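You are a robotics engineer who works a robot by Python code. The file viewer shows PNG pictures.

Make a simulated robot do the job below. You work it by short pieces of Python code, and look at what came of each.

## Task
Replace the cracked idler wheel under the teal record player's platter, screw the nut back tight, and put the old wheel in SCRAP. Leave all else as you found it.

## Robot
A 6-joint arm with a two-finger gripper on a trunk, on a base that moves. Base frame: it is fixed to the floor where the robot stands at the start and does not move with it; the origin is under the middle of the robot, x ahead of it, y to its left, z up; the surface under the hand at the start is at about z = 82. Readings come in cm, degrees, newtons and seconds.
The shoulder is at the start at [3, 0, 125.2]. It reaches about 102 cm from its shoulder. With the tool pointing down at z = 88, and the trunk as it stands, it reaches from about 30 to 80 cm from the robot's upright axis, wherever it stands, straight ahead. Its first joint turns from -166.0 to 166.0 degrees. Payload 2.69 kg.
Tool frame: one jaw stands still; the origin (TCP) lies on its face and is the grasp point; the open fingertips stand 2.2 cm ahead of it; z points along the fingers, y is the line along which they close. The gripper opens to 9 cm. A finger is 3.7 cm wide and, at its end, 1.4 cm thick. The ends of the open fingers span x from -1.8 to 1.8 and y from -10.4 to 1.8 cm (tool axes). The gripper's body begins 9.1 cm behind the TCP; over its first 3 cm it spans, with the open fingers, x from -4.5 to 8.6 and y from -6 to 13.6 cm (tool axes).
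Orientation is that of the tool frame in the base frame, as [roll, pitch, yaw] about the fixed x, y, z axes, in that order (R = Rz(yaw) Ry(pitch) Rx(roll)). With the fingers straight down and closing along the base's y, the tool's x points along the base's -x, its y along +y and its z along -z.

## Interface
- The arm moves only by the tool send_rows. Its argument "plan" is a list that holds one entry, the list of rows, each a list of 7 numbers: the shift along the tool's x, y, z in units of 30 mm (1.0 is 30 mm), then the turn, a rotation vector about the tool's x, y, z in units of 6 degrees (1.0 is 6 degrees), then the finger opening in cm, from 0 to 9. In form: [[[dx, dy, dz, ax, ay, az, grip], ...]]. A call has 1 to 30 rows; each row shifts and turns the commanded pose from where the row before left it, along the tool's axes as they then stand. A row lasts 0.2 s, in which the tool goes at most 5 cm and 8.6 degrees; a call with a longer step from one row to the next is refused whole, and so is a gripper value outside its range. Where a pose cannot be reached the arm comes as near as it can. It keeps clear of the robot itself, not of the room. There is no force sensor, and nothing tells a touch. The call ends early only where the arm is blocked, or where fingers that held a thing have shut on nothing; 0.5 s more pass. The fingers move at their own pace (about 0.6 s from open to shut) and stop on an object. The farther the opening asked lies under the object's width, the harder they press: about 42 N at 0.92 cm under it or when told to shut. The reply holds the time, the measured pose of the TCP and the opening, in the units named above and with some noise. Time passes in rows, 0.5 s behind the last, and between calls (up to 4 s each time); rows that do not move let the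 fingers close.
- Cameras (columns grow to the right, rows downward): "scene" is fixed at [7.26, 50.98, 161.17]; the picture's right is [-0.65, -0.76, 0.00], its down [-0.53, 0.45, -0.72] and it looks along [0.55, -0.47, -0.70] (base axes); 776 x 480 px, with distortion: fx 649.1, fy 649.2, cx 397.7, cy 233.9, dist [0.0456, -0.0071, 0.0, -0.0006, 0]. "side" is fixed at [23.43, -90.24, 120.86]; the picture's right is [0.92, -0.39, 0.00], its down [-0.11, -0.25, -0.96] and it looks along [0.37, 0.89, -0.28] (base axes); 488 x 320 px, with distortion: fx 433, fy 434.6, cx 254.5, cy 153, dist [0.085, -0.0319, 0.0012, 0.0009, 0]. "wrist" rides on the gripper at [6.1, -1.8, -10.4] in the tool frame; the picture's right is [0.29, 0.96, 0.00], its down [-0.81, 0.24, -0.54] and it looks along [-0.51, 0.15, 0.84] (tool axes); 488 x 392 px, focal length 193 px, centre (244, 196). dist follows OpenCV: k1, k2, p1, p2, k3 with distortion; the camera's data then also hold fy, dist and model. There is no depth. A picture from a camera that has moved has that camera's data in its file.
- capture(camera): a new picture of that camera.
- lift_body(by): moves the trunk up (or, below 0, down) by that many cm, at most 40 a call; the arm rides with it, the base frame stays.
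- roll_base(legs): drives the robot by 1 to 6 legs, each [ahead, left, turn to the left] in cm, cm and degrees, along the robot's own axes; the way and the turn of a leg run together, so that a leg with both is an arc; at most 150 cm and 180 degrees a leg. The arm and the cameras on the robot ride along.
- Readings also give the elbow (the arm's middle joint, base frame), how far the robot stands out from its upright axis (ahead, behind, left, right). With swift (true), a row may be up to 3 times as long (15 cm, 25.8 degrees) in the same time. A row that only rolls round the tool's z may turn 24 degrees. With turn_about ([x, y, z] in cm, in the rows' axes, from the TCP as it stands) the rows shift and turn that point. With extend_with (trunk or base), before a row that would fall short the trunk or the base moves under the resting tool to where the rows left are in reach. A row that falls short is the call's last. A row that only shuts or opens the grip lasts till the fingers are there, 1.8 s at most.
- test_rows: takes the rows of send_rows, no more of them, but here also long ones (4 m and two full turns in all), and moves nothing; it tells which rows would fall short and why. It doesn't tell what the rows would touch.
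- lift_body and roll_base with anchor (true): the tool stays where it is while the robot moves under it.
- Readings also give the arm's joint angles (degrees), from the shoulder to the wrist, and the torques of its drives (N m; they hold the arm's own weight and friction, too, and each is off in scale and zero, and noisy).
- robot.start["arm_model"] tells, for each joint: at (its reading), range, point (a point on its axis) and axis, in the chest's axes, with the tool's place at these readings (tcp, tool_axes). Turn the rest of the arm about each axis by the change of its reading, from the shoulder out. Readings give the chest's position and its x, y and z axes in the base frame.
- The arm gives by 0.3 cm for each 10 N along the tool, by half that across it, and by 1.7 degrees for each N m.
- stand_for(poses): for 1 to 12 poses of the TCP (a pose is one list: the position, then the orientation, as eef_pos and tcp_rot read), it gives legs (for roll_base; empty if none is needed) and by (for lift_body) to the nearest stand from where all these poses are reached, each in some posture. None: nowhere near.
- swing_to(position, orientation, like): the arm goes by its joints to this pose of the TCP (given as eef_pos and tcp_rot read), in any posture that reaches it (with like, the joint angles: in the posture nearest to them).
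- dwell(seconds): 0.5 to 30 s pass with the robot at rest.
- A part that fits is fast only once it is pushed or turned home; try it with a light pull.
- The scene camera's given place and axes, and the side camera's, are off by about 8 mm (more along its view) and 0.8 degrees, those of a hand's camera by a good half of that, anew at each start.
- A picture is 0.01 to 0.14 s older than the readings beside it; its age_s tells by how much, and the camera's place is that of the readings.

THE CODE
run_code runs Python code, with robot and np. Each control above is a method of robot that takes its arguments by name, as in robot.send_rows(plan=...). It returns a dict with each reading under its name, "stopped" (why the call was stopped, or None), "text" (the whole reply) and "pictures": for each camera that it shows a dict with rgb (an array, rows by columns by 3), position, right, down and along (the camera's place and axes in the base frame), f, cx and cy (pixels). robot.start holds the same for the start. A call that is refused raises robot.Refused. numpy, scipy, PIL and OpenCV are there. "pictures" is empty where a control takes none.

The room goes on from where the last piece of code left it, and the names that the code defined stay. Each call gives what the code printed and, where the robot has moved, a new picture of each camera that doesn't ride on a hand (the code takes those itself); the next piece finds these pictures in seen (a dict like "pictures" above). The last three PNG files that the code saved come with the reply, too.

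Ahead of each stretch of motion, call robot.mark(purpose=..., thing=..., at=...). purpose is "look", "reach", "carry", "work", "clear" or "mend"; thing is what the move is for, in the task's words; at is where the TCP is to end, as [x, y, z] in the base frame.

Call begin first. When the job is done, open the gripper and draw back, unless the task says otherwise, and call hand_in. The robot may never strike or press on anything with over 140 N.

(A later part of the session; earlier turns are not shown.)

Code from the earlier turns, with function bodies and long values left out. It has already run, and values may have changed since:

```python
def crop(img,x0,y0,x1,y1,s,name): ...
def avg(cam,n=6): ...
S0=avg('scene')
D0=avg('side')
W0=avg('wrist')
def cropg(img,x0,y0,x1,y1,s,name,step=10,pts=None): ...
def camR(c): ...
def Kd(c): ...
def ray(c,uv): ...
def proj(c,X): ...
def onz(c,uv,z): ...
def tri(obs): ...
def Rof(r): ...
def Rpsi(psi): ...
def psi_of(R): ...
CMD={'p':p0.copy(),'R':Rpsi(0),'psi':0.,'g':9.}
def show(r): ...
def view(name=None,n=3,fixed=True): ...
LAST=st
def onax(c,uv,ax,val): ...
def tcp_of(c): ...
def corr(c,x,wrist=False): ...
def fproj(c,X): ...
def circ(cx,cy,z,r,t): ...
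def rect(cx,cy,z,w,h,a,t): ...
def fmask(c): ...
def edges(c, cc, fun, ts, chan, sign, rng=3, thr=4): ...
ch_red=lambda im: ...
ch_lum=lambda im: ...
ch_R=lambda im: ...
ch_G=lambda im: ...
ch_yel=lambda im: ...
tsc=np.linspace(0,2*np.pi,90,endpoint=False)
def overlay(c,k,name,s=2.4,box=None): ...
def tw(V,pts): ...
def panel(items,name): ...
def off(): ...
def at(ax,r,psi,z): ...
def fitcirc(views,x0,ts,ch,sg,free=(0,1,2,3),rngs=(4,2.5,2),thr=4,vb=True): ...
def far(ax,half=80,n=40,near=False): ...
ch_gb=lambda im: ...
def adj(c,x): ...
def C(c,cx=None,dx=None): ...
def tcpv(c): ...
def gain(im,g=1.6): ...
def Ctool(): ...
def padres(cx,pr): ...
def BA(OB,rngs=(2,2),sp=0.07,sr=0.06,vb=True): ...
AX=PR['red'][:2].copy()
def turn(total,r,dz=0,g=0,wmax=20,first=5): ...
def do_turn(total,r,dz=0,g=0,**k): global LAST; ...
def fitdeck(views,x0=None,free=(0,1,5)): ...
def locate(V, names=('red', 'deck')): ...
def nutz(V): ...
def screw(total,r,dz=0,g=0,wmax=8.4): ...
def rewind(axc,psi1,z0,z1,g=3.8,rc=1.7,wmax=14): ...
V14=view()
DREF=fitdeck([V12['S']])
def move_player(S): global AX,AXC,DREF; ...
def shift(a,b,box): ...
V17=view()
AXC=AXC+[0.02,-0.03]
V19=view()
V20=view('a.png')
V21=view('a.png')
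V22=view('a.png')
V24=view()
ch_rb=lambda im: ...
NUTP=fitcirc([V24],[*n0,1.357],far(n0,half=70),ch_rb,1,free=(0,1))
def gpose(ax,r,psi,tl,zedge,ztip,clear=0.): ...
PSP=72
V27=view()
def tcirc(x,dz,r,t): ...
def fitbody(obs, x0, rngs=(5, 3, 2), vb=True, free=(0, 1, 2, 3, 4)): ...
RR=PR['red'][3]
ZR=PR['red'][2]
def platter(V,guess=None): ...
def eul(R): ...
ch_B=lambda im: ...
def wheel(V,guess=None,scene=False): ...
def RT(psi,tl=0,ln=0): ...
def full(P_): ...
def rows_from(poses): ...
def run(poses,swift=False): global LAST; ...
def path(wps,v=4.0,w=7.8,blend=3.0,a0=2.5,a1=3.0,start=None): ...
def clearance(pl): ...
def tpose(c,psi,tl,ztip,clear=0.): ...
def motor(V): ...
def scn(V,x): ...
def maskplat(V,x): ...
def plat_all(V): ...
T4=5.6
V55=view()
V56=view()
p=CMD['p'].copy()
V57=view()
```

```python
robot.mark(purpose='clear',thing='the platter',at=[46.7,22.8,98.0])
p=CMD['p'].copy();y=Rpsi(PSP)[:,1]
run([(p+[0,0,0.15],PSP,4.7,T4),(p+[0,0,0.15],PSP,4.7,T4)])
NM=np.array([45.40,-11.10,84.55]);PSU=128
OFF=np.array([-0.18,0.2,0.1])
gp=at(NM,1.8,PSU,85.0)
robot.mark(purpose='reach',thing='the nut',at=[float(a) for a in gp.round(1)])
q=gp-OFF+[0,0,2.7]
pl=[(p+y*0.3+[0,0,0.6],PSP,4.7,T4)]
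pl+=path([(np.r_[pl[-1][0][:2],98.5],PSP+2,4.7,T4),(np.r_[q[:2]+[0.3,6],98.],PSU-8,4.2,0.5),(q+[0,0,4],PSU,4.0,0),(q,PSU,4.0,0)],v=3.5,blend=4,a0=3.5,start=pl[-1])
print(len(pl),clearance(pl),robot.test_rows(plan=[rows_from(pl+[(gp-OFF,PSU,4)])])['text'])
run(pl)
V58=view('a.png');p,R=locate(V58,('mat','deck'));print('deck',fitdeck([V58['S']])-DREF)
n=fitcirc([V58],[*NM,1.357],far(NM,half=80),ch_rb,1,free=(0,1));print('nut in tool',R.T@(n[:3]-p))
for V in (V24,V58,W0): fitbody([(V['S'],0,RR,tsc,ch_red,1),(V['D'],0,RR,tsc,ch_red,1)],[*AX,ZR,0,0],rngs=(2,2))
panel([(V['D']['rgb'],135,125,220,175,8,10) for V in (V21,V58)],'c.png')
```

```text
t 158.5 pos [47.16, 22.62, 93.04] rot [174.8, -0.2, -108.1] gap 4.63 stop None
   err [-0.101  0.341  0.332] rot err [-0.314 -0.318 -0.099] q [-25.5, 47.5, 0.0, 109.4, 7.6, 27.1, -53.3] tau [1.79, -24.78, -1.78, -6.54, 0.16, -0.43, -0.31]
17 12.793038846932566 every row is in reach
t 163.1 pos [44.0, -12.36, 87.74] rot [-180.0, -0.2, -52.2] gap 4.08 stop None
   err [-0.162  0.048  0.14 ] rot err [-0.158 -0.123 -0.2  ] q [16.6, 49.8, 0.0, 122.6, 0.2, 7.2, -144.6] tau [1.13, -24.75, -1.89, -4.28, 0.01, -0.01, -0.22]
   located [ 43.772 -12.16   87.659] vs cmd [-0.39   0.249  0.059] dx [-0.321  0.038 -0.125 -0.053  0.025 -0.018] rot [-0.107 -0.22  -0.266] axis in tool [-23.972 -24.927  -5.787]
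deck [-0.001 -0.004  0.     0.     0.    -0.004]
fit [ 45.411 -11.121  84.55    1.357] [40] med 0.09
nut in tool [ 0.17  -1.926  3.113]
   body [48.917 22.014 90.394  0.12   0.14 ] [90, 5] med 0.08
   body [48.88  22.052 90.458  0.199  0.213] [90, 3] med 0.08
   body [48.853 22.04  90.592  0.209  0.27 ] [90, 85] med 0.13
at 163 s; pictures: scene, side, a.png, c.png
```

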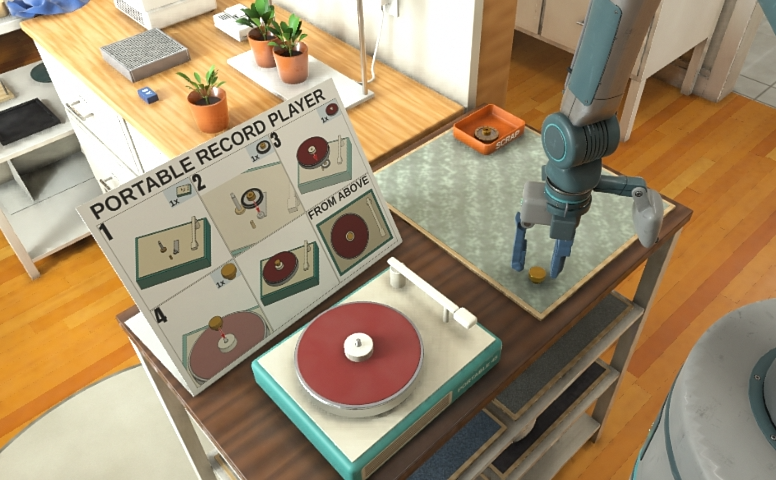

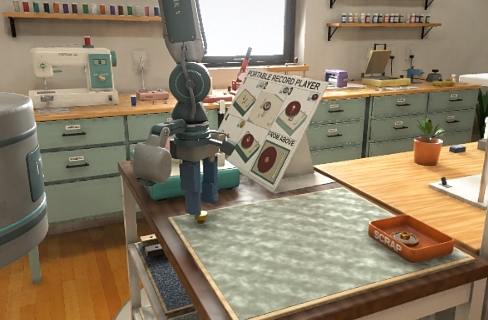

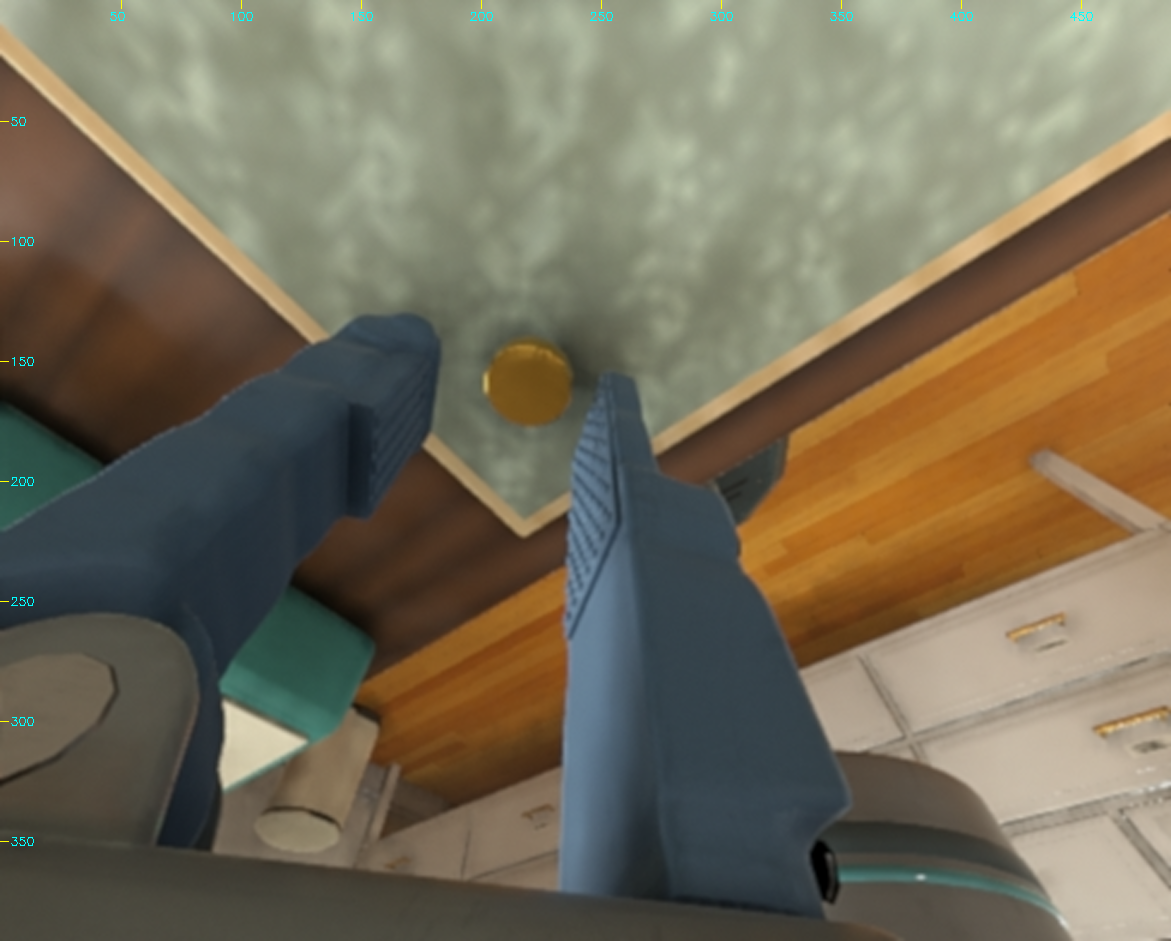

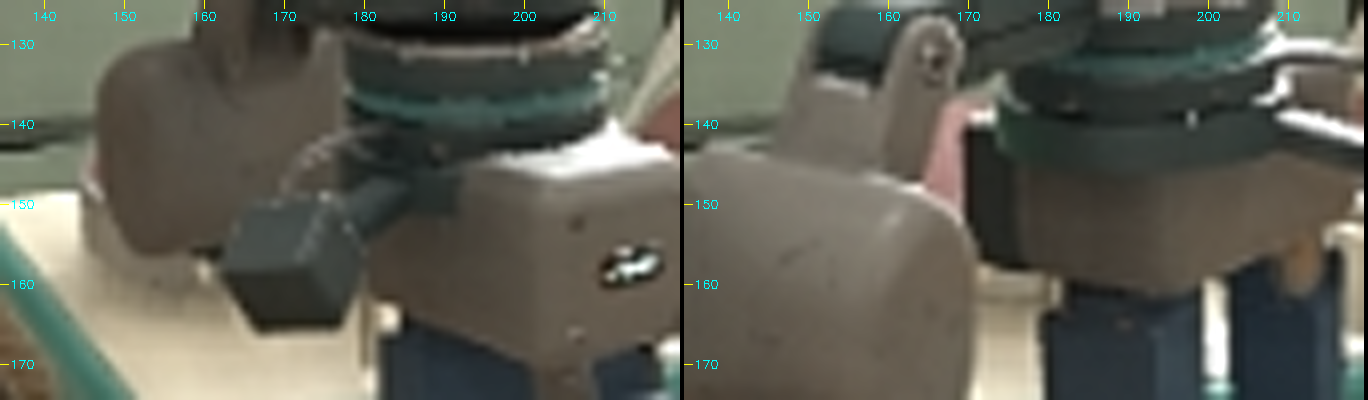

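```python
d=n[:3]-R@np.array([0,-1.58,0.45])-p;q=CMD['p']+d;y=Rpsi(PSU)[:,1]
run(path([(q+[0,0,1.2]+y*0.15,PSU,3.7),(q,PSU,3.5)],v=0.9,blend=0.5,a0=1.5,a1=2.5))
V59=view();p,R=locate(V59,('mat',))
n=fitcirc([V59],[*NM,1.357],far(NM,half=80),ch_rb,1,free=(0,1));print('nut in tool',R.T@(n[:3]-p))
n2=fitcirc([V59,V59['S']],[*NM,1.357],far(NM,half=80),ch_rb,1,free=(0,1,2));print('nut in tool',R.T@(n2[:3]-p))
panel([(V59['S']['rgb'],505,240,575,300,9,10),(V59['rgb'],170,125,270,215,6,10)],'c.png')
```

```text
t 164.5 pos [44.51, -11.99, 85.15] rot [-180.0, 0.1, -52.1] gap 3.46 stop None
   err [-0.039  0.346  0.212] rot err [ 0.079  0.061 -0.1  ] q [16.3, 53.9, 0.0, 120.2, 0.7, 5.8, -145.0] tau [1.65, -26.32, -1.86, -3.36, 0.18, -0.23, -0.25]
   located [ 44.356 -12.181  85.168] vs cmd [-0.193  0.154  0.23 ] dx [-0.03   0.008  0.029 -0.017  0.017 -0.041] rot [0.095 0.037 0.041] axis in tool [-24.251 -24.602  -8.178]
fit [ 45.436 -11.179  84.55    1.357] [31] med 0.1
nut in tool [-0.123 -1.468  0.619]
fit [ 45.408 -11.161  84.508   1.357] [31, 40] med 0.12
nut in tool [-0.154 -1.457  0.662]
at 165 s; pictures: scene, side, c.png
```

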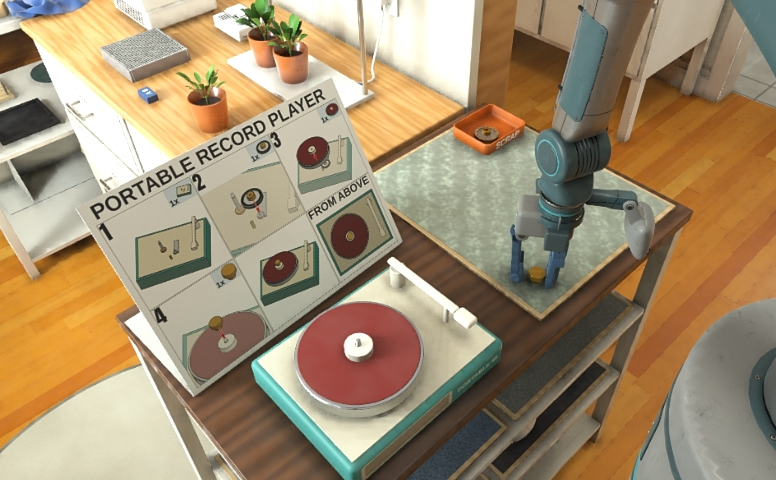

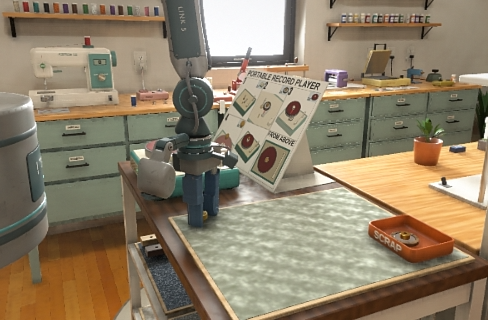

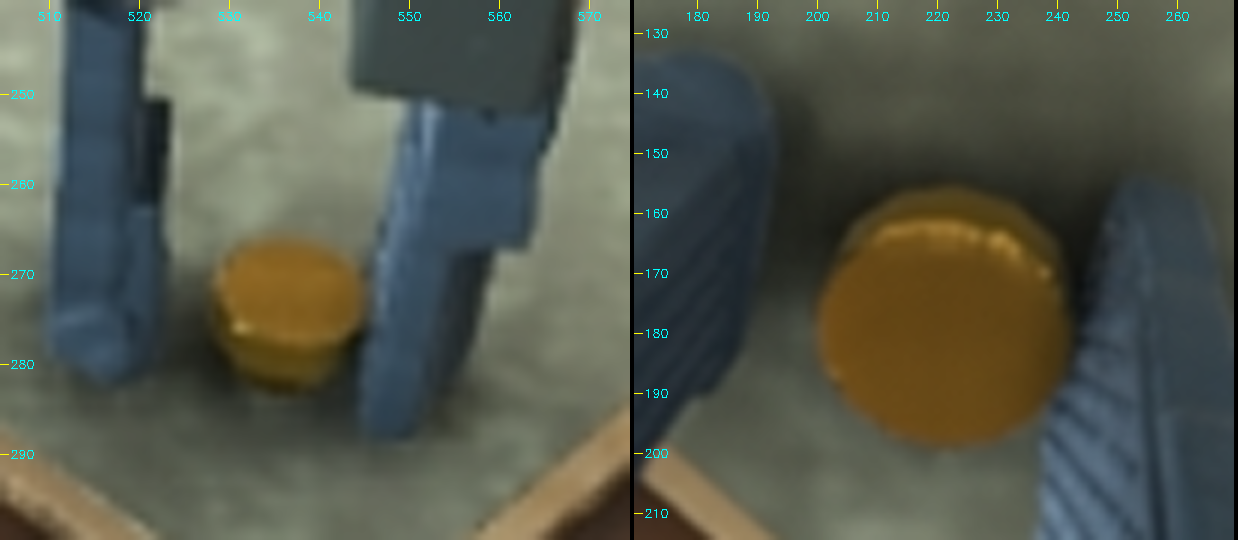

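```python
q=CMD['p']+CMD['R']@np.array([-0.13,-0.09,0.17])
run([(q,PSU,3.1),(q,PSU,2.4),(q,PSU,0)])
V60=view();p,R=locate(V60,('mat',))
n2=fitcirc([V60,V60['S']],[*NM,1.357],far(NM,half=70),ch_rb,1,free=(0,1,2));NIT=R.T@(n2[:3]-p);print('nut in tool',NIT)
panel([(V60['S']['rgb'],505,240,575,300,7,10),(V60['rgb'],190,135,260,210,6,10),(V22['rgb'],190,135,260,210,6,10)],'c.png')
```

```text
t 165.6 pos [44.45, -12.02, 85.02] rot [-180.0, 0.0, -52.0] gap 2.48 stop None
   err [-0.09   0.158  0.252] rot err [ 0. -0.  0.] q [16.2, 54.0, 0.0, 120.3, 0.1, 5.6, -144.4] tau [1.85, -25.83, -1.7, -3.28, 0.1, -0.14, -0.2]
   located [ 44.312 -12.074  85.05 ] vs cmd [-0.228  0.104  0.282] dx [-0.164 -0.066  0.073 -0.03   0.022 -0.033] rot [-0.088  0.034  0.211] axis in tool [-24.045 -24.626  -8.405]
fit [ 45.274 -11.176  84.528   1.357] [29, 40] med 0.1
nut in tool [-0.111 -1.312  0.52 ]
at 166 s; pictures: scene, side, c.png
```

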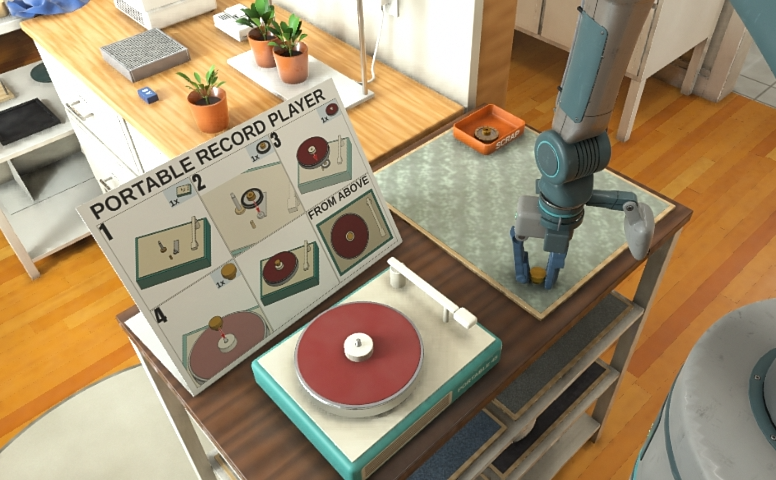

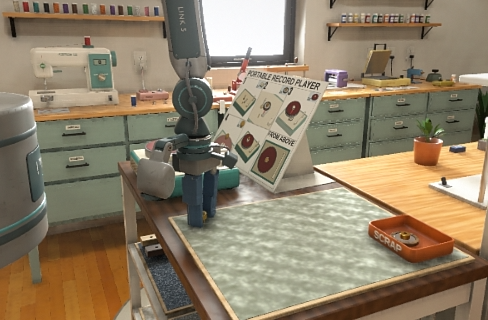

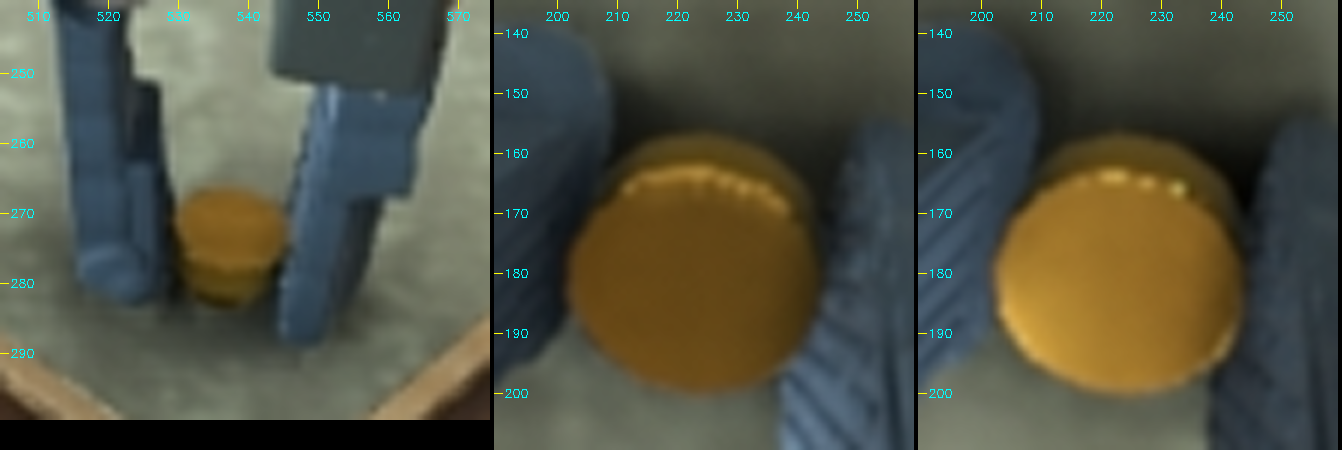

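```python
PS1=190;NIT=np.array([-0.07,-1.35,0.47])
OFF=np.array([-0.2,0.35,0.15])
q=np.r_[AX,95.95-0.47]-Rpsi(PS1)@NIT-OFF
robot.mark(purpose='carry',thing='the nut',at=[49.1,20.7,94.8])
p=CMD['p'].copy()
pl=path([(p+[0,0,7],PSU+2,0),(np.array([45.5,-4,98.5]),PSU+18,0),(np.r_[q[:2],98.8],PS1,0),(q,PS1,0)],v=3.2,blend=4,a0=3.5,a1=4.5)
print(len(pl),clearance(pl),robot.test_rows(plan=[rows_from(pl)])['text'])
run(pl)
V61=view('a.png');p,R=locate(V61);print('deck',fitdeck([V61['S']])-DREF)
def nutfit(V):
    p,R=tcpv(V);g=p+R@NIT
    n=fitcirc([V],[*g,1.357],far(g,half=60),ch_gb,1,free=(0,1),vb=False);print('   nut',n[:3],'rel axis',n[:2]-AX,'in tool',R.T@(n[:3]-p));return n
nutfit(V61);print('ref');nutfit(V19);nutfit(V20)
p,R=locate(V61,('deck',));nutfit(V61)
panel([(V61['D']['rgb'],155,115,200,155,10,5),(V61['S']['rgb'],330,305,390,365,7,10),(V61['rgb'],190,125,260,210,5,10)],'c.png')
```

```text
17 16.931148651887884 every row is in reach
t 170.0 pos [49.26, 20.74, 95.99] rot [-179.9, 0.0, 9.9] gap 2.48 stop None
   err [-0.036  0.342  0.19 ] rot err [ 0.098  0.017 -0.1  ] q [-24.1, 43.3, 0.0, 111.3, 0.4, 25.3, -166.1] tau [1.94, -26.97, -1.85, -7.1, 0.15, -0.17, -0.29]
   located [49.143 20.883 95.913] vs cmd [-0.153  0.485  0.113] dx [-0.096  0.144 -0.005 -0.106 -0.05   0.078] rot [ 0.055  0.005 -0.057] axis in tool [-0.141 -1.223  2.514]
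deck [-0.003  0.004  0.     0.     0.     0.006]
   nut [48.83  22.173 95.444] rel axis [0.037 0.107] in tool [-0.086 -1.324  0.47 ]
ref
   nut [48.812 22.11  94.517] rel axis [0.019 0.045] in tool [-0.082 -1.334  0.47 ]
   nut [48.747 22.236 95.426] rel axis [-0.046  0.171] in tool [-0.09  -1.324  0.47 ]
   located [49.155 20.849 95.939] vs cmd [-0.142  0.451  0.139] dx [-0.072  0.09   0.02   0.003  0.016  0.074] rot [ 0.163  0.071 -0.061] axis in tool [-0.144 -1.253  2.543]
   nut [48.84  22.141 95.473] rel axis [0.047 0.076] in tool [-0.087 -1.326  0.47 ]
at 170 s; pictures: scene, side, a.png, c.png
```

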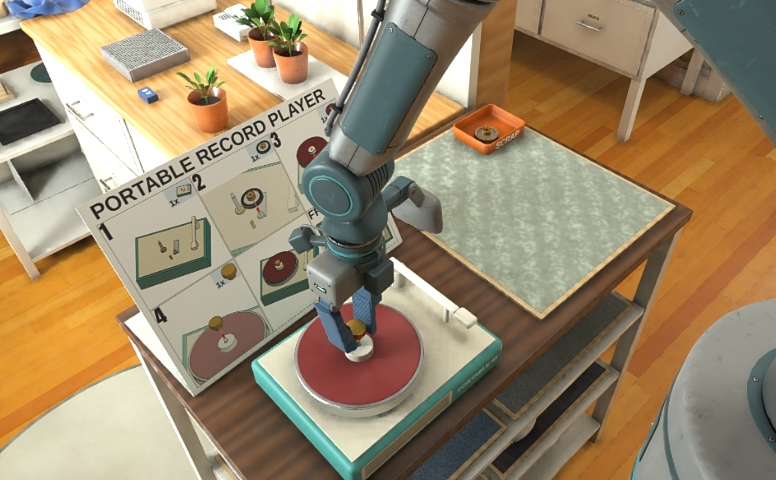

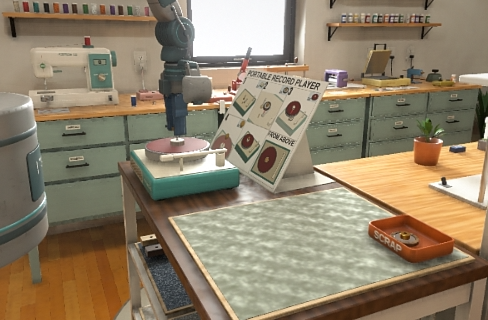

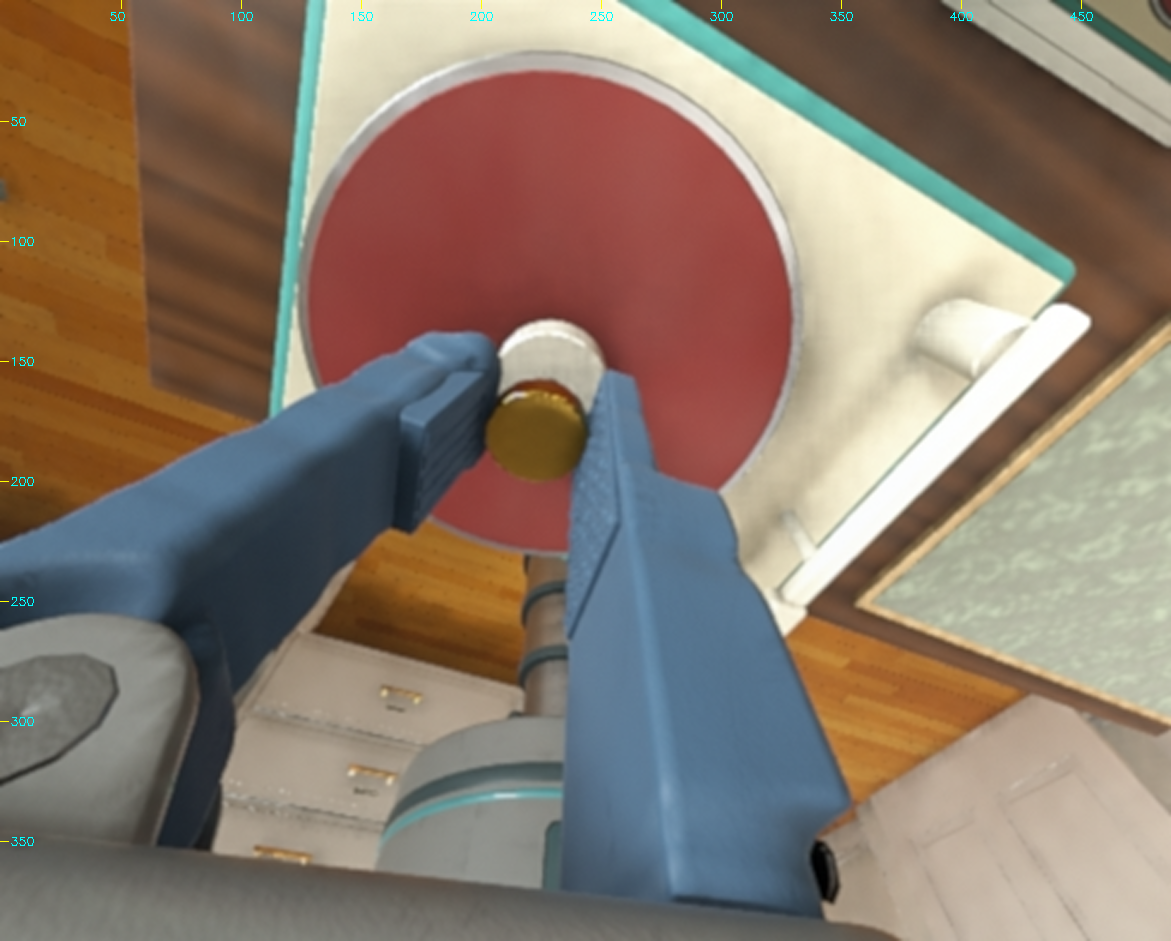

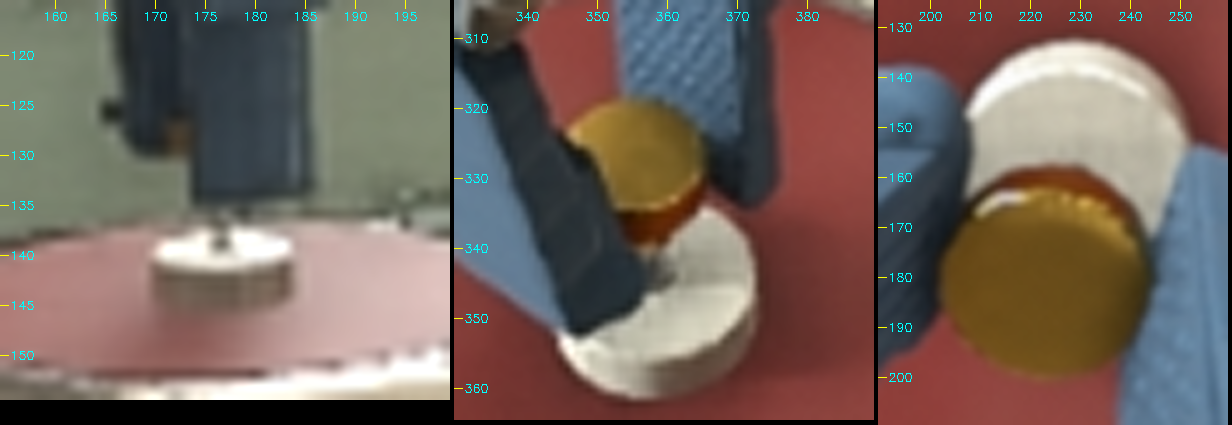

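```python
def nut2(V,z=None):
    p,R=locate(V,('deck',));g=p+R@NIT
    if z: g[2]=z
    n=fitcirc([V,V['S']],[*g,1.357],far(g,half=60),ch_gb,1,free=(0,1,2),vb=False);print('   nut2',n[:3],'rel axis',n[:2]-AX,'in tool',R.T@(n[:3]-p));return n
a=nut2(V14);b=nut2(V17);n=nut2(V61)
NREF=(a+b)[:2]/2
d=np.r_[NREF-n[:2],-0.4];print(d)
assert np.abs(d[:2]).max()<0.2
run([(CMD['p']+d*[1,1,0.6],PS1,0),(CMD['p']+d,PS1,0)])
V62=view();n=nut2(V62);print(NREF-n[:2])
```

```text
located [49.073 20.755 94.774] vs cmd [-0.13   0.363 -0.057] dx [-0.075  0.062 -0.093  0.047  0.011 -0.108] rot [-0.25  -0.065  0.172] axis in tool [ 0.002 -1.346  1.368]
   nut2 [48.791 22.076 94.156] rel axis [-0.002  0.011] in tool [ 0.003 -1.353  0.612]
   located [49.066 20.758 94.627] vs cmd [-0.121  0.319 -0.184] dx [-0.16   0.092  0.046  0.029  0.033 -0.108] rot [-0.188 -0.092  0.053] axis in tool [ 0.005 -1.34   1.222]
   nut2 [48.792 22.074 94.257] rel axis [-0.001  0.008] in tool [ 0.006 -1.346  0.366]
   located [49.155 20.849 95.939] vs cmd [-0.142  0.451  0.139] dx [-0.072  0.09   0.02   0.003  0.016  0.074] rot [ 0.163  0.071 -0.061] axis in tool [-0.144 -1.253  2.543]
   nut2 [48.863 22.175 95.506] rel axis [0.07  0.109] in tool [-0.058 -1.355  0.437]
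[-0.072 -0.1   -0.4  ]
t 170.7 pos [49.19, 20.7, 95.45] rot [-179.8, 0.0, 9.9] gap 2.48 stop None
   err [-0.034  0.402  0.05 ] rot err [ 0.197  0.035 -0.1  ] q [-24.0, 43.6, 0.0, 111.5, 0.4, 24.7, -166.3] tau [1.47, -26.45, -2.0, -7.52, 0.0, -0.1, -0.19]
   located [49.042 20.644 95.576] vs cmd [-0.183  0.345  0.176] dx [-0.112 -0.053  0.018 -0.001  0.037 -0.028] rot [ 0.218  0.091 -0.041] axis in tool [ 0.003 -1.435  2.182]
   nut2 [48.752 21.98  95.152] rel axis [-0.041 -0.086] in tool [-0.054 -1.364  0.43 ]
[0.04  0.095]
at 171 s; pictures: scene, side
```

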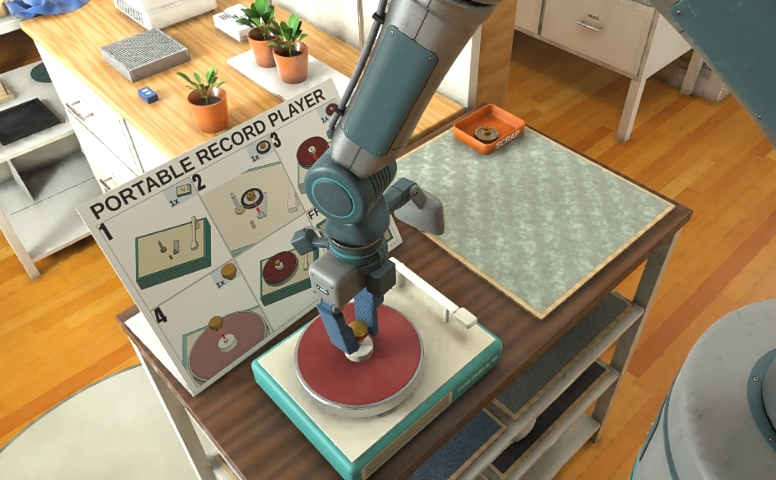

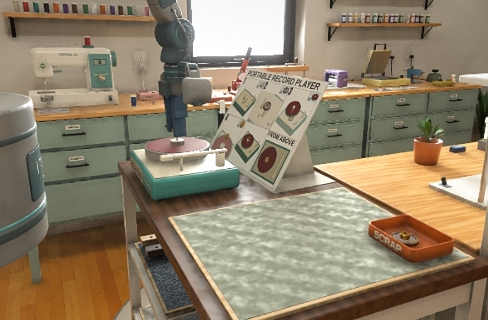

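```python
run([(CMD['p']+[0.03,0.075,-0.18],PS1,0)])
V63=view();n=nut2(V63);e=NREF-n[:2];print(e)
```

```text
t 171.1 pos [49.38, 20.55, 95.29] rot [-179.9, 0.0, 9.9] gap 2.48 stop None
   err [0.126 0.177 0.07 ] rot err [ 0.098  0.017 -0.1  ] q [-24.0, 43.9, 0.0, 111.4, 0.4, 24.6, -166.3] tau [1.29, -27.17, -1.86, -7.19, 0.13, -0.19, -0.24]
   located [49.082 20.693 95.374] vs cmd [-0.172  0.32   0.154] dx [-0.07   0.097  0.015  0.027  0.037 -0.012] rot [ 0.095  0.042 -0.057] axis in tool [-0.047 -1.398  1.977]
   nut2 [48.805 22.022 94.955] rel axis [ 0.012 -0.044] in tool [-0.044 -1.356  0.421]
[-0.013  0.053]
at 171 s; pictures: scene, side
```

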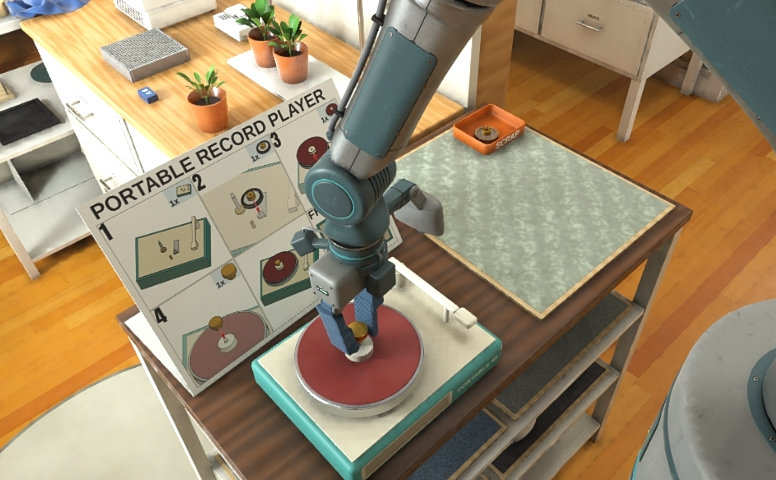

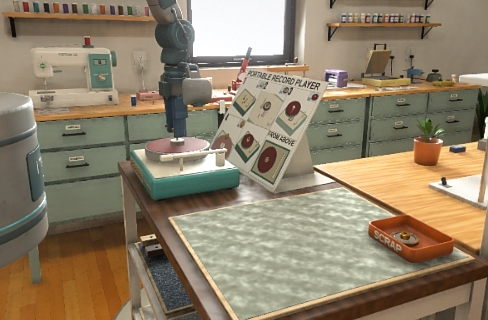

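```python
p=CMD['p']+[-0.01,0.055,0]
run([(p-[0,0,0.08],PS1,0),(p-[0,0,0.25],PS1,0),(p-[0,0,0.45],PS1,0)])
V64=view();n=nut2(V64);e=NREF-n[:2];print(e)
```

```text
t 172.1 pos [49.16, 20.61, 94.77] rot [-179.9, 0.0, 9.9] gap 2.48 stop None
   err [-0.084  0.182  0.   ] rot err [ 0.098  0.017 -0.1  ] q [-24.0, 44.5, 0.0, 111.3, 0.4, 24.1, -166.3] tau [2.04, -26.51, -1.93, -7.21, 0.09, -0.02, -0.29]
   located [49.047 20.709 94.851] vs cmd [-0.197  0.281  0.081] dx [-0.038  0.051 -0.082  0.031  0.036 -0.048] rot [ 0.131  0.094 -0.01 ] axis in tool [-0.013 -1.376  1.454]
   nut2 [48.77  22.037 94.447] rel axis [-0.023 -0.028] in tool [-0.042 -1.355  0.408]
[0.021 0.038]
at 172 s; pictures: scene, side
```

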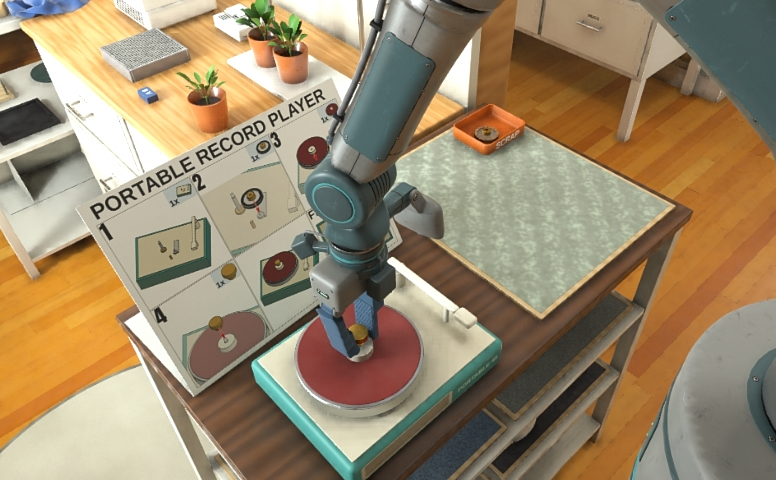

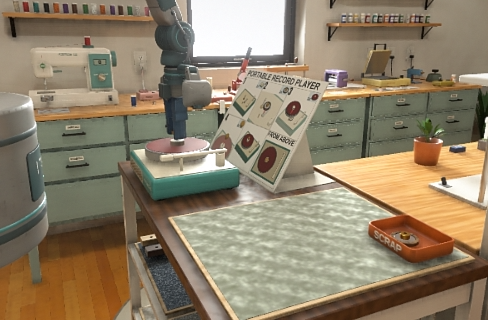

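```python
robot.mark(purpose='work',thing='the nut',at=[49.7,21.1,94.6])
def screw2(c,nit,total,dz,wmax=8.4,g=0):
    n=1
    while True:
        sp=np.array([min(wmax,4*(i+1),5*(n-i)) for i in range(n)],float)
        if sp.sum()>=abs(total):break
        n+=1
    f=np.cumsum(sp)/sp.sum();ps=CMD['psi']
    return [(np.array(c)+[0,0,dz*k]-Rpsi(ps+total*k)@np.r_[nit,0],ps+total*k,g) for k in f]
nit=np.array([-0.043,-1.345])
c=CMD['p']+CMD['R']@np.r_[nit,0]+[0.0,0.02,-0.38];print(c,AXC)
pl=[(c+[0,0,0.18]-CMD['R']@np.r_[nit,0],PS1,0),(c-CMD['R']@np.r_[nit,0],PS1,0)]+screw2(c,nit,-218,-0.065)
print(len(pl));run(pl)
V65=view();print('deck',fitdeck([V65['S']])-DREF);n=nut2(V65)
```

```text
[48.969 21.765 94.39 ] [48.931 21.709]
29
t 178.3 pos [49.49, 22.92, 94.7] rot [-179.7, -0.1, 151.9] gap 2.48 stop None
   err [-0.072 -0.053  0.375] rot err [-0.218  0.229 -0.1  ] q [-26.5, 45.9, 0.0, 108.4, -0.3, 25.9, 54.9] tau [-0.71, -26.52, -1.59, -9.52, 0.49, -1.57, -0.19]
deck [ 0.004 -0.005  0.     0.     0.    -0.014]
   located [49.44  23.274 94.628] vs cmd [-0.122  0.301  0.303] dx [ 0.082  0.168 -0.059 -0.008  0.107  0.012] rot [-0.151  0.431 -0.026] axis in tool [-0.004 -1.364  1.236]
   nut2 [48.959 22.028 94.053] rel axis [ 0.166 -0.037] in tool [-0.165 -1.322  0.582]
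at 178 s; pictures: scene, side
```

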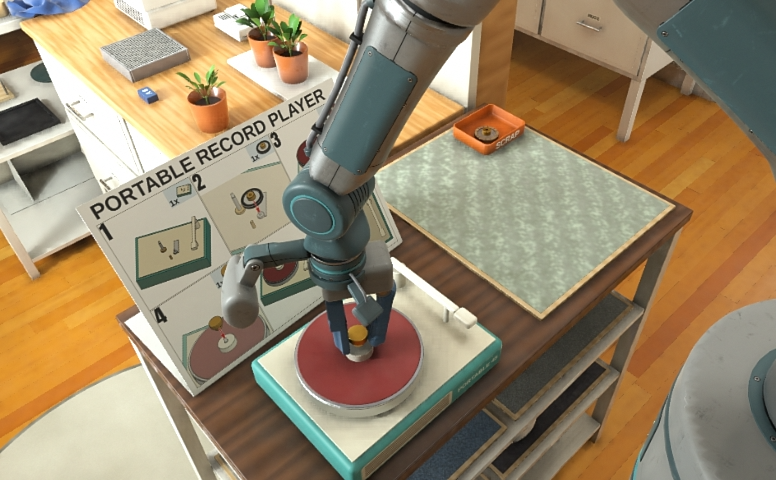

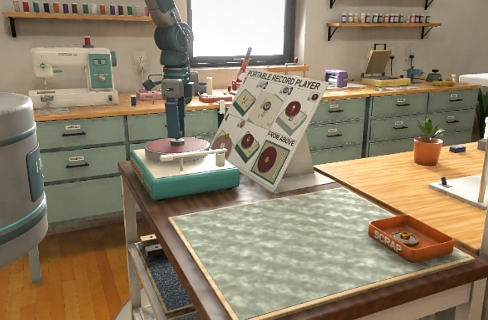

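```python
nutz(V65)
c=CMD['p']+CMD['R']@np.r_[nit,0]+[-0.06,-0.04,0]
run(screw2(c,nit,-110,-0.03))
V66=view();print('deck',fitdeck([V66['S']])-DREF);locate(V66,('deck',));nutz(V66)
```

```text
fit [48.793 22.065 94.294  1.357] [32] med 0.33
t 181.7 pos [49.81, 20.99, 94.75] rot [-179.9, 0.0, 42.1] gap 2.48 stop None
   err [-0.03   0.235  0.455] rot err [0.074 0.067 0.1  ] q [-24.2, 45.3, 0.0, 109.7, 0.2, 24.8, 161.8] tau [-0.41, -25.93, -1.96, -6.98, 0.37, -0.63, -0.18]
deck [ 0.006 -0.005  0.     0.     0.    -0.006]
   located [49.722 21.1   94.609] vs cmd [-0.118  0.345  0.314] dx [-0.003  0.115 -0.064  0.     0.036  0.01 ] rot [0.142 0.11  0.205] axis in tool [-0.04  -1.336  1.213]
fit [48.793 22.065 94.221  1.357] [32] med 0.14
at 182 s; pictures: scene, side
```

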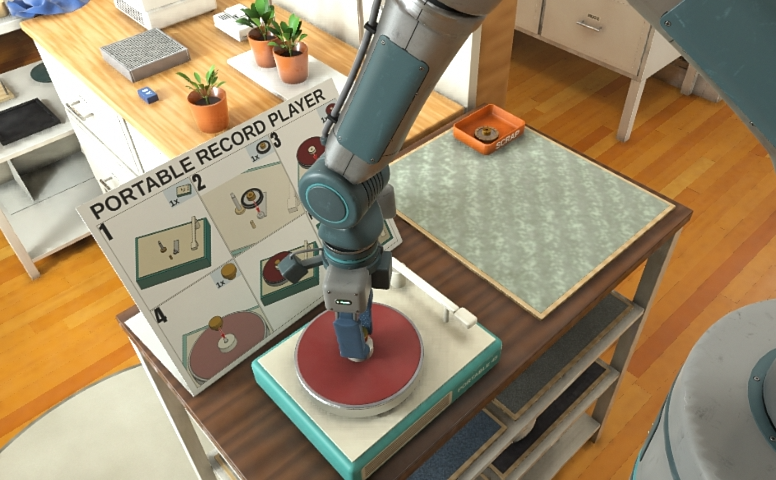

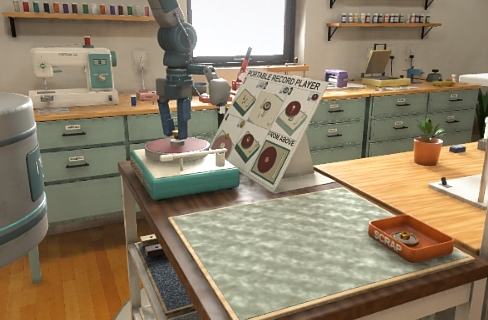

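```python
AXC=np.array([48.905,21.715]);TURN=328
def regrip(zn,psi1=192):
    global AXC
    z=zn+0.45-0.12
    run(rewind(AXC,psi1,CMD['p'][2]+0.12,z),swift=True)
    V=view();p,R=locate(V,('deck',));nz=nutz(V)[2]
    e=R.T@(np.r_[NREF,93.4]-p);assert abs(e[0])<0.25 and abs(e[1]+1.38)<0.25
    d=R@np.array([e[0],e[1]+1.37,0]);d[2]=np.clip(zn+0.45-p[2],-0.15,0.15)*0.7;d[:2]*=0.7
    run([(CMD['p']+d,psi1,0.0)])
    V=view();p,R=locate(V,('deck',));e=R.T@(np.r_[NREF,93.4]-p)
    c=CMD['p']+CMD['R']@np.r_[e[:2],0];print('   c',c,'nit',e[:2])
    return c,e[:2]
def stroke(c,nit,total,wmax,swift):
    global TURN
    pl=screw2(c,nit,total,total/3600-0.05,wmax=wmax)
    dd=np.r_[AXC-c[:2],0]*0.6
    pl=[(p+dd*min(1,(i+1)/8),a,g) for i,(p,a,g) in enumerate(pl)]
    run(pl,swift=swift);TURN-=total
    V=view();dk=fitdeck([V['S']])-DREF;print('TURN',TURN,'deck',dk[[0,1,5]]);locate(V,('deck',));z=nutz(V)[2]
    assert np.abs(dk[:2]).max()<0.15 and abs(dk[5])<0.5
    return V,z
zn=94.22
for k in range(2):
    c,nit=regrip(zn);V67,z=stroke(c,nit,-330,12.3,True);zn-=0.095
```

```text
t 187.8 pos [49.04, 20.62, 94.82] rot [179.8, -0.2, 12.3] gap 3.75 stop None
   err [-0.148  0.235  0.27 ] rot err [-0.153 -0.238  0.3  ] q [-24.2, 44.4, 0.0, 111.7, -0.8, 23.7, -167.3] tau [0.87, -26.92, -1.72, -6.93, 0.28, -0.32, -0.3]
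   located [48.932 20.676 94.785] vs cmd [-0.256  0.291  0.235] dx [-0.156  0.084 -0.096  0.033  0.038 -0.039] rot [-0.205 -0.2    0.274] axis in tool [ 0.156 -1.394  1.38 ]
fit [48.793 22.065 94.187  1.357] [32] med 0.1
t 188.8 pos [49.07, 20.62, 94.73] rot [179.4, -0.1, 11.8] gap 2.46 stop None
   err [-0.22   0.189  0.261] rot err [-0.566 -0.222 -0.201] q [-24.4, 44.6, 0.0, 111.3, -1.5, 24.1, -166.0] tau [1.91, -26.04, -1.84, -7.98, 0.0, -0.56, -0.16]
   located [49.005 20.743 94.762] vs cmd [-0.284  0.312  0.293] dx [-0.121  0.093 -0.036  0.026  0.016 -0.044] rot [-0.582 -0.138 -0.102] axis in tool [ 0.064 -1.352  1.348]
   c [49.07  21.776 94.469] nit [ 0.065 -1.362]
t 194.9 pos [49.77, 20.82, 94.72] rot [-179.8, 0.0, 41.9] gap 2.46 stop None
   err [-0.064  0.136  0.392] rot err [ 0.149  0.134 -0.1  ] q [-24.1, 45.3, 0.0, 109.8, 0.1, 24.9, 162.2] tau [0.66, -26.2, -1.83, -9.05, 0.34, -1.4, -0.19]
TURN 658 deck [ 0.003 -0.004 -0.026]
   located [49.657 21.018 94.643] vs cmd [-0.177  0.334  0.316] dx [ 0.054  0.007 -0.015 -0.056 -0.006  0.007] rot [ 0.046  0.213 -0.043] axis in tool [ 0.061 -1.352  1.247]
fit [48.793 22.065 94.098  1.357] [32] med 0.16
t 200.8 pos [49.15, 20.45, 94.48] rot [-180.0, -0.1, 12.0] gap 3.8 stop None
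   err [-0.038  0.065  0.025] rot err [ 0.021 -0.098 -0.   ] q [-24.1, 44.8, 0.0, 111.3, -0.1, 23.7, -167.9] tau [-1.01, -27.24, -1.88, -8.23, 0.43, -0.38, -0.26]
   located [49.034 20.677 94.553] vs cmd [-0.154  0.292  0.098] dx [-0.075  0.067 -0.025  0.025 -0.019 -0.05 ] rot [0.076 0.021 0.102] axis in tool [ 0.056 -1.407  1.155]
fit [48.793 22.065 94.094  1.357] [33] med 0.16
t 201.6 pos [49.0, 20.71, 94.5] rot [179.6, 0.2, 12.4] gap 2.49 stop None
   err [-0.22   0.285  0.029] rot err [-0.433  0.111  0.401] q [-24.4, 44.9, 0.0, 111.1, -1.0, 24.2, -167.0] tau [-0.32, -27.46, -1.83, -8.06, 0.58, -0.54, -0.23]
   located [49.013 20.711 94.567] vs cmd [-0.206  0.286  0.097] dx [-0.141  0.001 -0.044  0.003 -0.003 -0.033] rot [-0.268  0.072  0.378] axis in tool [ 0.078 -1.376  1.161]
   c [49.008 21.796 94.471] nit [ 0.078 -1.385]
t 208.0 pos [49.67, 20.97, 94.5] rot [-179.9, 0.2, 41.8] gap 2.49 stop None
   err [-0.145  0.304  0.171] rot err [-0.059  0.216 -0.2  ] q [-24.1, 45.5, 0.0, 109.9, 0.2, 24.7, 162.1] tau [1.14, -27.08, -1.89, -8.32, 0.02, -0.84, -0.21]
TURN 988 deck [ 0.003 -0.004 -0.027]
   located [49.646 21.014 94.452] vs cmd [-0.169  0.349  0.124] dx [-0.129  0.037 -0.022 -0.05   0.038  0.054] rot [ 0.072  0.196 -0.059] axis in tool [ 0.07  -1.349  1.057]
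fit [48.793 22.065 94.034  1.357] [31] med 0.2
at 208 s; pictures: scene, side
```

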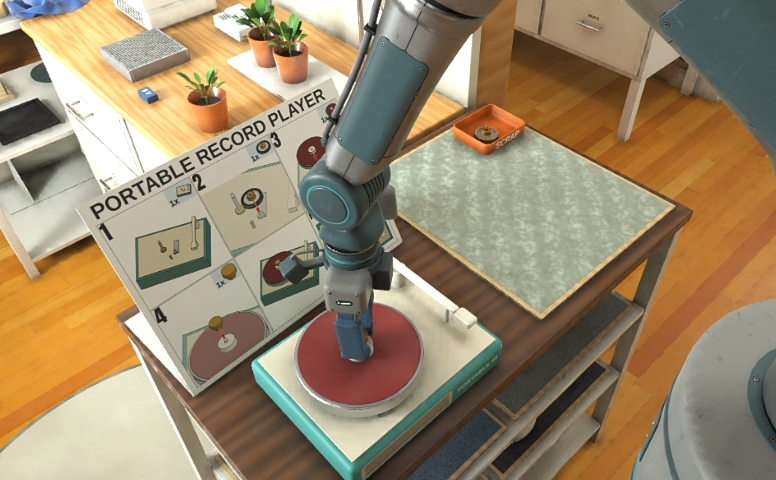

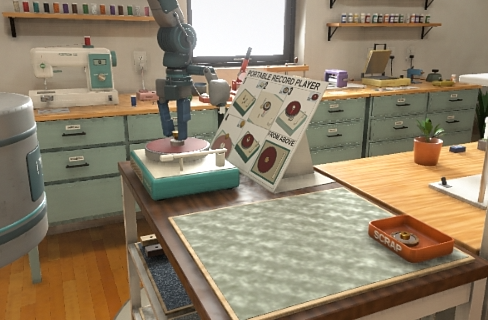

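```python
AXC=AXC+[-0.025,-0.01]
c,nit=regrip(94.01);V68,z=stroke(c,nit,-330,12.3,True)
```

```text
t 213.9 pos [49.15, 20.62, 94.65] rot [179.9, 0.2, 11.8] gap 3.82 stop None
   err [-0.013  0.245  0.31 ] rot err [-0.139  0.175 -0.2  ] q [-24.1, 44.8, 0.0, 111.2, 0.0, 24.0, -167.8] tau [0.86, -27.72, -1.69, -7.28, 0.3, -0.4, -0.18]
   located [49.011 20.646 94.539] vs cmd [-0.152  0.271  0.199] dx [-0.067 -0.033 -0.004 -0.018 -0.013  0.048] rot [-0.004  0.228 -0.14 ] axis in tool [ 0.083 -1.434  1.14 ]
fit [48.793 22.065 94.023  1.357] [33] med 0.26
t 214.6 pos [49.12, 20.66, 94.62] rot [179.7, 0.3, 11.8] gap 2.47 stop None
   err [-0.089  0.223  0.335] rot err [-0.355  0.232 -0.199] q [-24.2, 45.0, 0.0, 110.9, -0.7, 24.3, -167.0] tau [2.54, -27.57, -1.53, -9.12, -0.09, -1.23, -0.24]
   located [49.044 20.758 94.497] vs cmd [-0.166  0.321  0.213] dx [-0.073  0.032 -0.055  0.013 -0.005 -0.063] rot [-0.389  0.22  -0.004] axis in tool [ 0.032 -1.338  1.089]
   c [48.961 21.761 94.285] nit [ 0.033 -1.347]
t 220.8 pos [49.69, 20.85, 94.34] rot [-180.0, 0.0, 41.8] gap 2.47 stop None
   err [-0.1    0.146  0.197] rot err [ 0.   0.  -0.2] q [-24.1, 45.6, 0.0, 109.8, 0.1, 24.4, 162.3] tau [1.46, -24.99, -2.0, -7.8, 0.07, -0.94, -0.17]
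TURN 1318 deck [ 0.004 -0.003 -0.023]
   located [49.674 21.052 94.389] vs cmd [-0.115  0.348  0.246] dx [-0.048  0.03  -0.077 -0.004  0.031  0.08 ] rot [ 0.069  0.046 -0.157] axis in tool [ 0.019 -1.341  0.991]
fit [48.793 22.065 93.918  1.357] [31] med 0.13
at 221 s; pictures: scene, side
```

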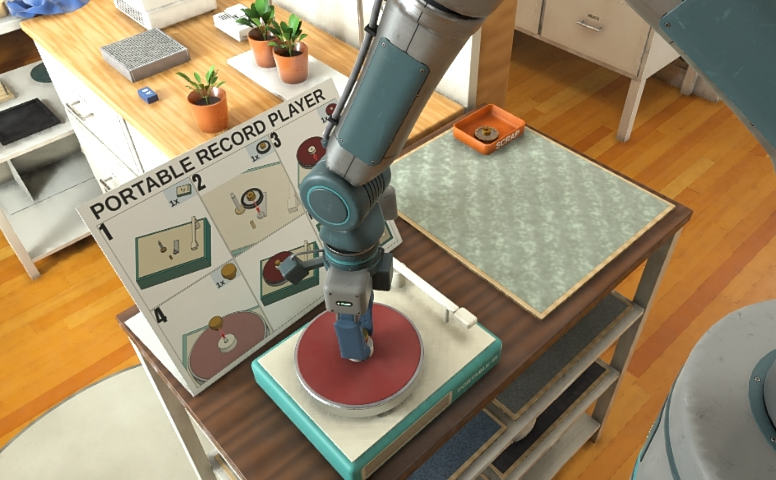

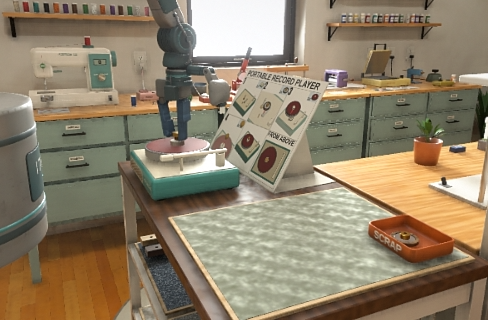

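```python
AXC=AXC+[-0.025,-0.01]
c,nit=regrip(93.92,100)
c[:2]+=(AXC-c[:2])*0.6;c[2]-=0.15
def step(a):
    global TURN
    run(screw2(c,nit,-a,0));TURN+=a
    V=view();dk=fitdeck([V['S']])-DREF
    print('TURN',TURN,'tau7',LAST['joint torques'][6],'deck',dk[[0,1,5]]);return V,dk
STEPV=[]
for k in range(7):
    V,dk=step(28);STEPV.append(V)
    if abs(LAST['joint torques'][6]+0.21)>0.15 or abs(dk[5])>0.3: break
locate(V,('deck',));nutz(V)
```

```text
t 225.4 pos [47.51, 21.74, 94.33] rot [179.9, 0.0, -80.1] gap 3.74 stop None
   err [-0.006  0.281  0.08 ] rot err [-0.017  0.098 -0.1  ] q [-26.0, 44.4, 0.0, 113.2, 0.0, 22.3, -73.8] tau [1.49, -26.61, -1.69, -6.71, 0.02, 0.04, -0.22]
   located [47.295 21.695 94.274] vs cmd [-0.221  0.236  0.024] dx [-0.222 -0.086 -0.052  0.007  0.025  0.059] rot [-0.087  0.092 -0.005] axis in tool [-0.106 -1.541  0.871]
fit [48.793 22.065 93.7    1.357] [35] med 0.13
t 226.1 pos [47.66, 21.79, 94.33] rot [179.6, -0.1, -80.2] gap 2.54 stop None
   err [0.04  0.231 0.013] rot err [-0.167  0.377 -0.2  ] q [-26.1, 44.6, 0.0, 112.6, 0.0, 23.0, -73.8] tau [0.97, -25.87, -2.0, -5.95, 0.31, 0.24, -0.29]
   located [47.52  21.478 94.256] vs cmd [-0.1   -0.081 -0.061] dx [-0.117 -0.28   0.136  0.009  0.019  0.015] rot [-0.28   0.557 -0.052] axis in tool [-0.361 -1.364  0.841]
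   c [48.899 22.161 94.317] nit [-0.37  -1.364]
t 227.4 pos [47.76, 22.36, 94.35] rot [180.0, 0.0, -107.7] gap 2.54 stop None
   err [0.299 0.409 0.183] rot err [0.  0.  0.3] q [-26.5, 44.7, 0.0, 112.4, 0.2, 22.7, -45.9] tau [3.38, -24.65, -1.86, -1.44, 0.05, 1.93, -0.11]
TURN 1346 tau7 -0.11 deck [ 0.004 -0.003 -0.025]
t 228.8 pos [48.07, 22.92, 94.32] rot [180.0, 0.3, -136.3] gap 2.54 stop None
   err [0.411 0.315 0.153] rot err [ 0.208 -0.216 -0.3  ] q [-27.0, 44.9, 0.0, 111.7, 0.1, 22.8, -16.8] tau [-2.09, -24.06, -1.58, -2.19, 0.8, 1.74, -0.11]
TURN 1374 tau7 -0.11 deck [ 0.005 -0.005 -0.021]
t 230.1 pos [48.54, 23.23, 94.3] rot [-179.9, 0.3, -163.8] gap 2.54 stop None
   err [0.399 0.139 0.133] rot err [-0.013 -0.316  0.2  ] q [-27.3, 45.3, 0.0, 110.6, -0.8, 23.5, 11.8] tau [-4.48, -24.78, -1.81, -1.42, 1.46, 2.01, -0.04]
TURN 1402 tau7 -0.04 deck [-0.04   0.035  0.136]
   located [48.532 23.486 94.136] vs cmd [ 0.392  0.396 -0.032] dx [ 0.041  0.282 -0.105  0.055  0.028 -0.098] rot [-0.062 -0.259  0.178] axis in tool [ 0.149 -1.435  0.738]
fit [48.793 22.065 93.899  1.357] [27] med 0.4
at 230 s; pictures: scene, side
```

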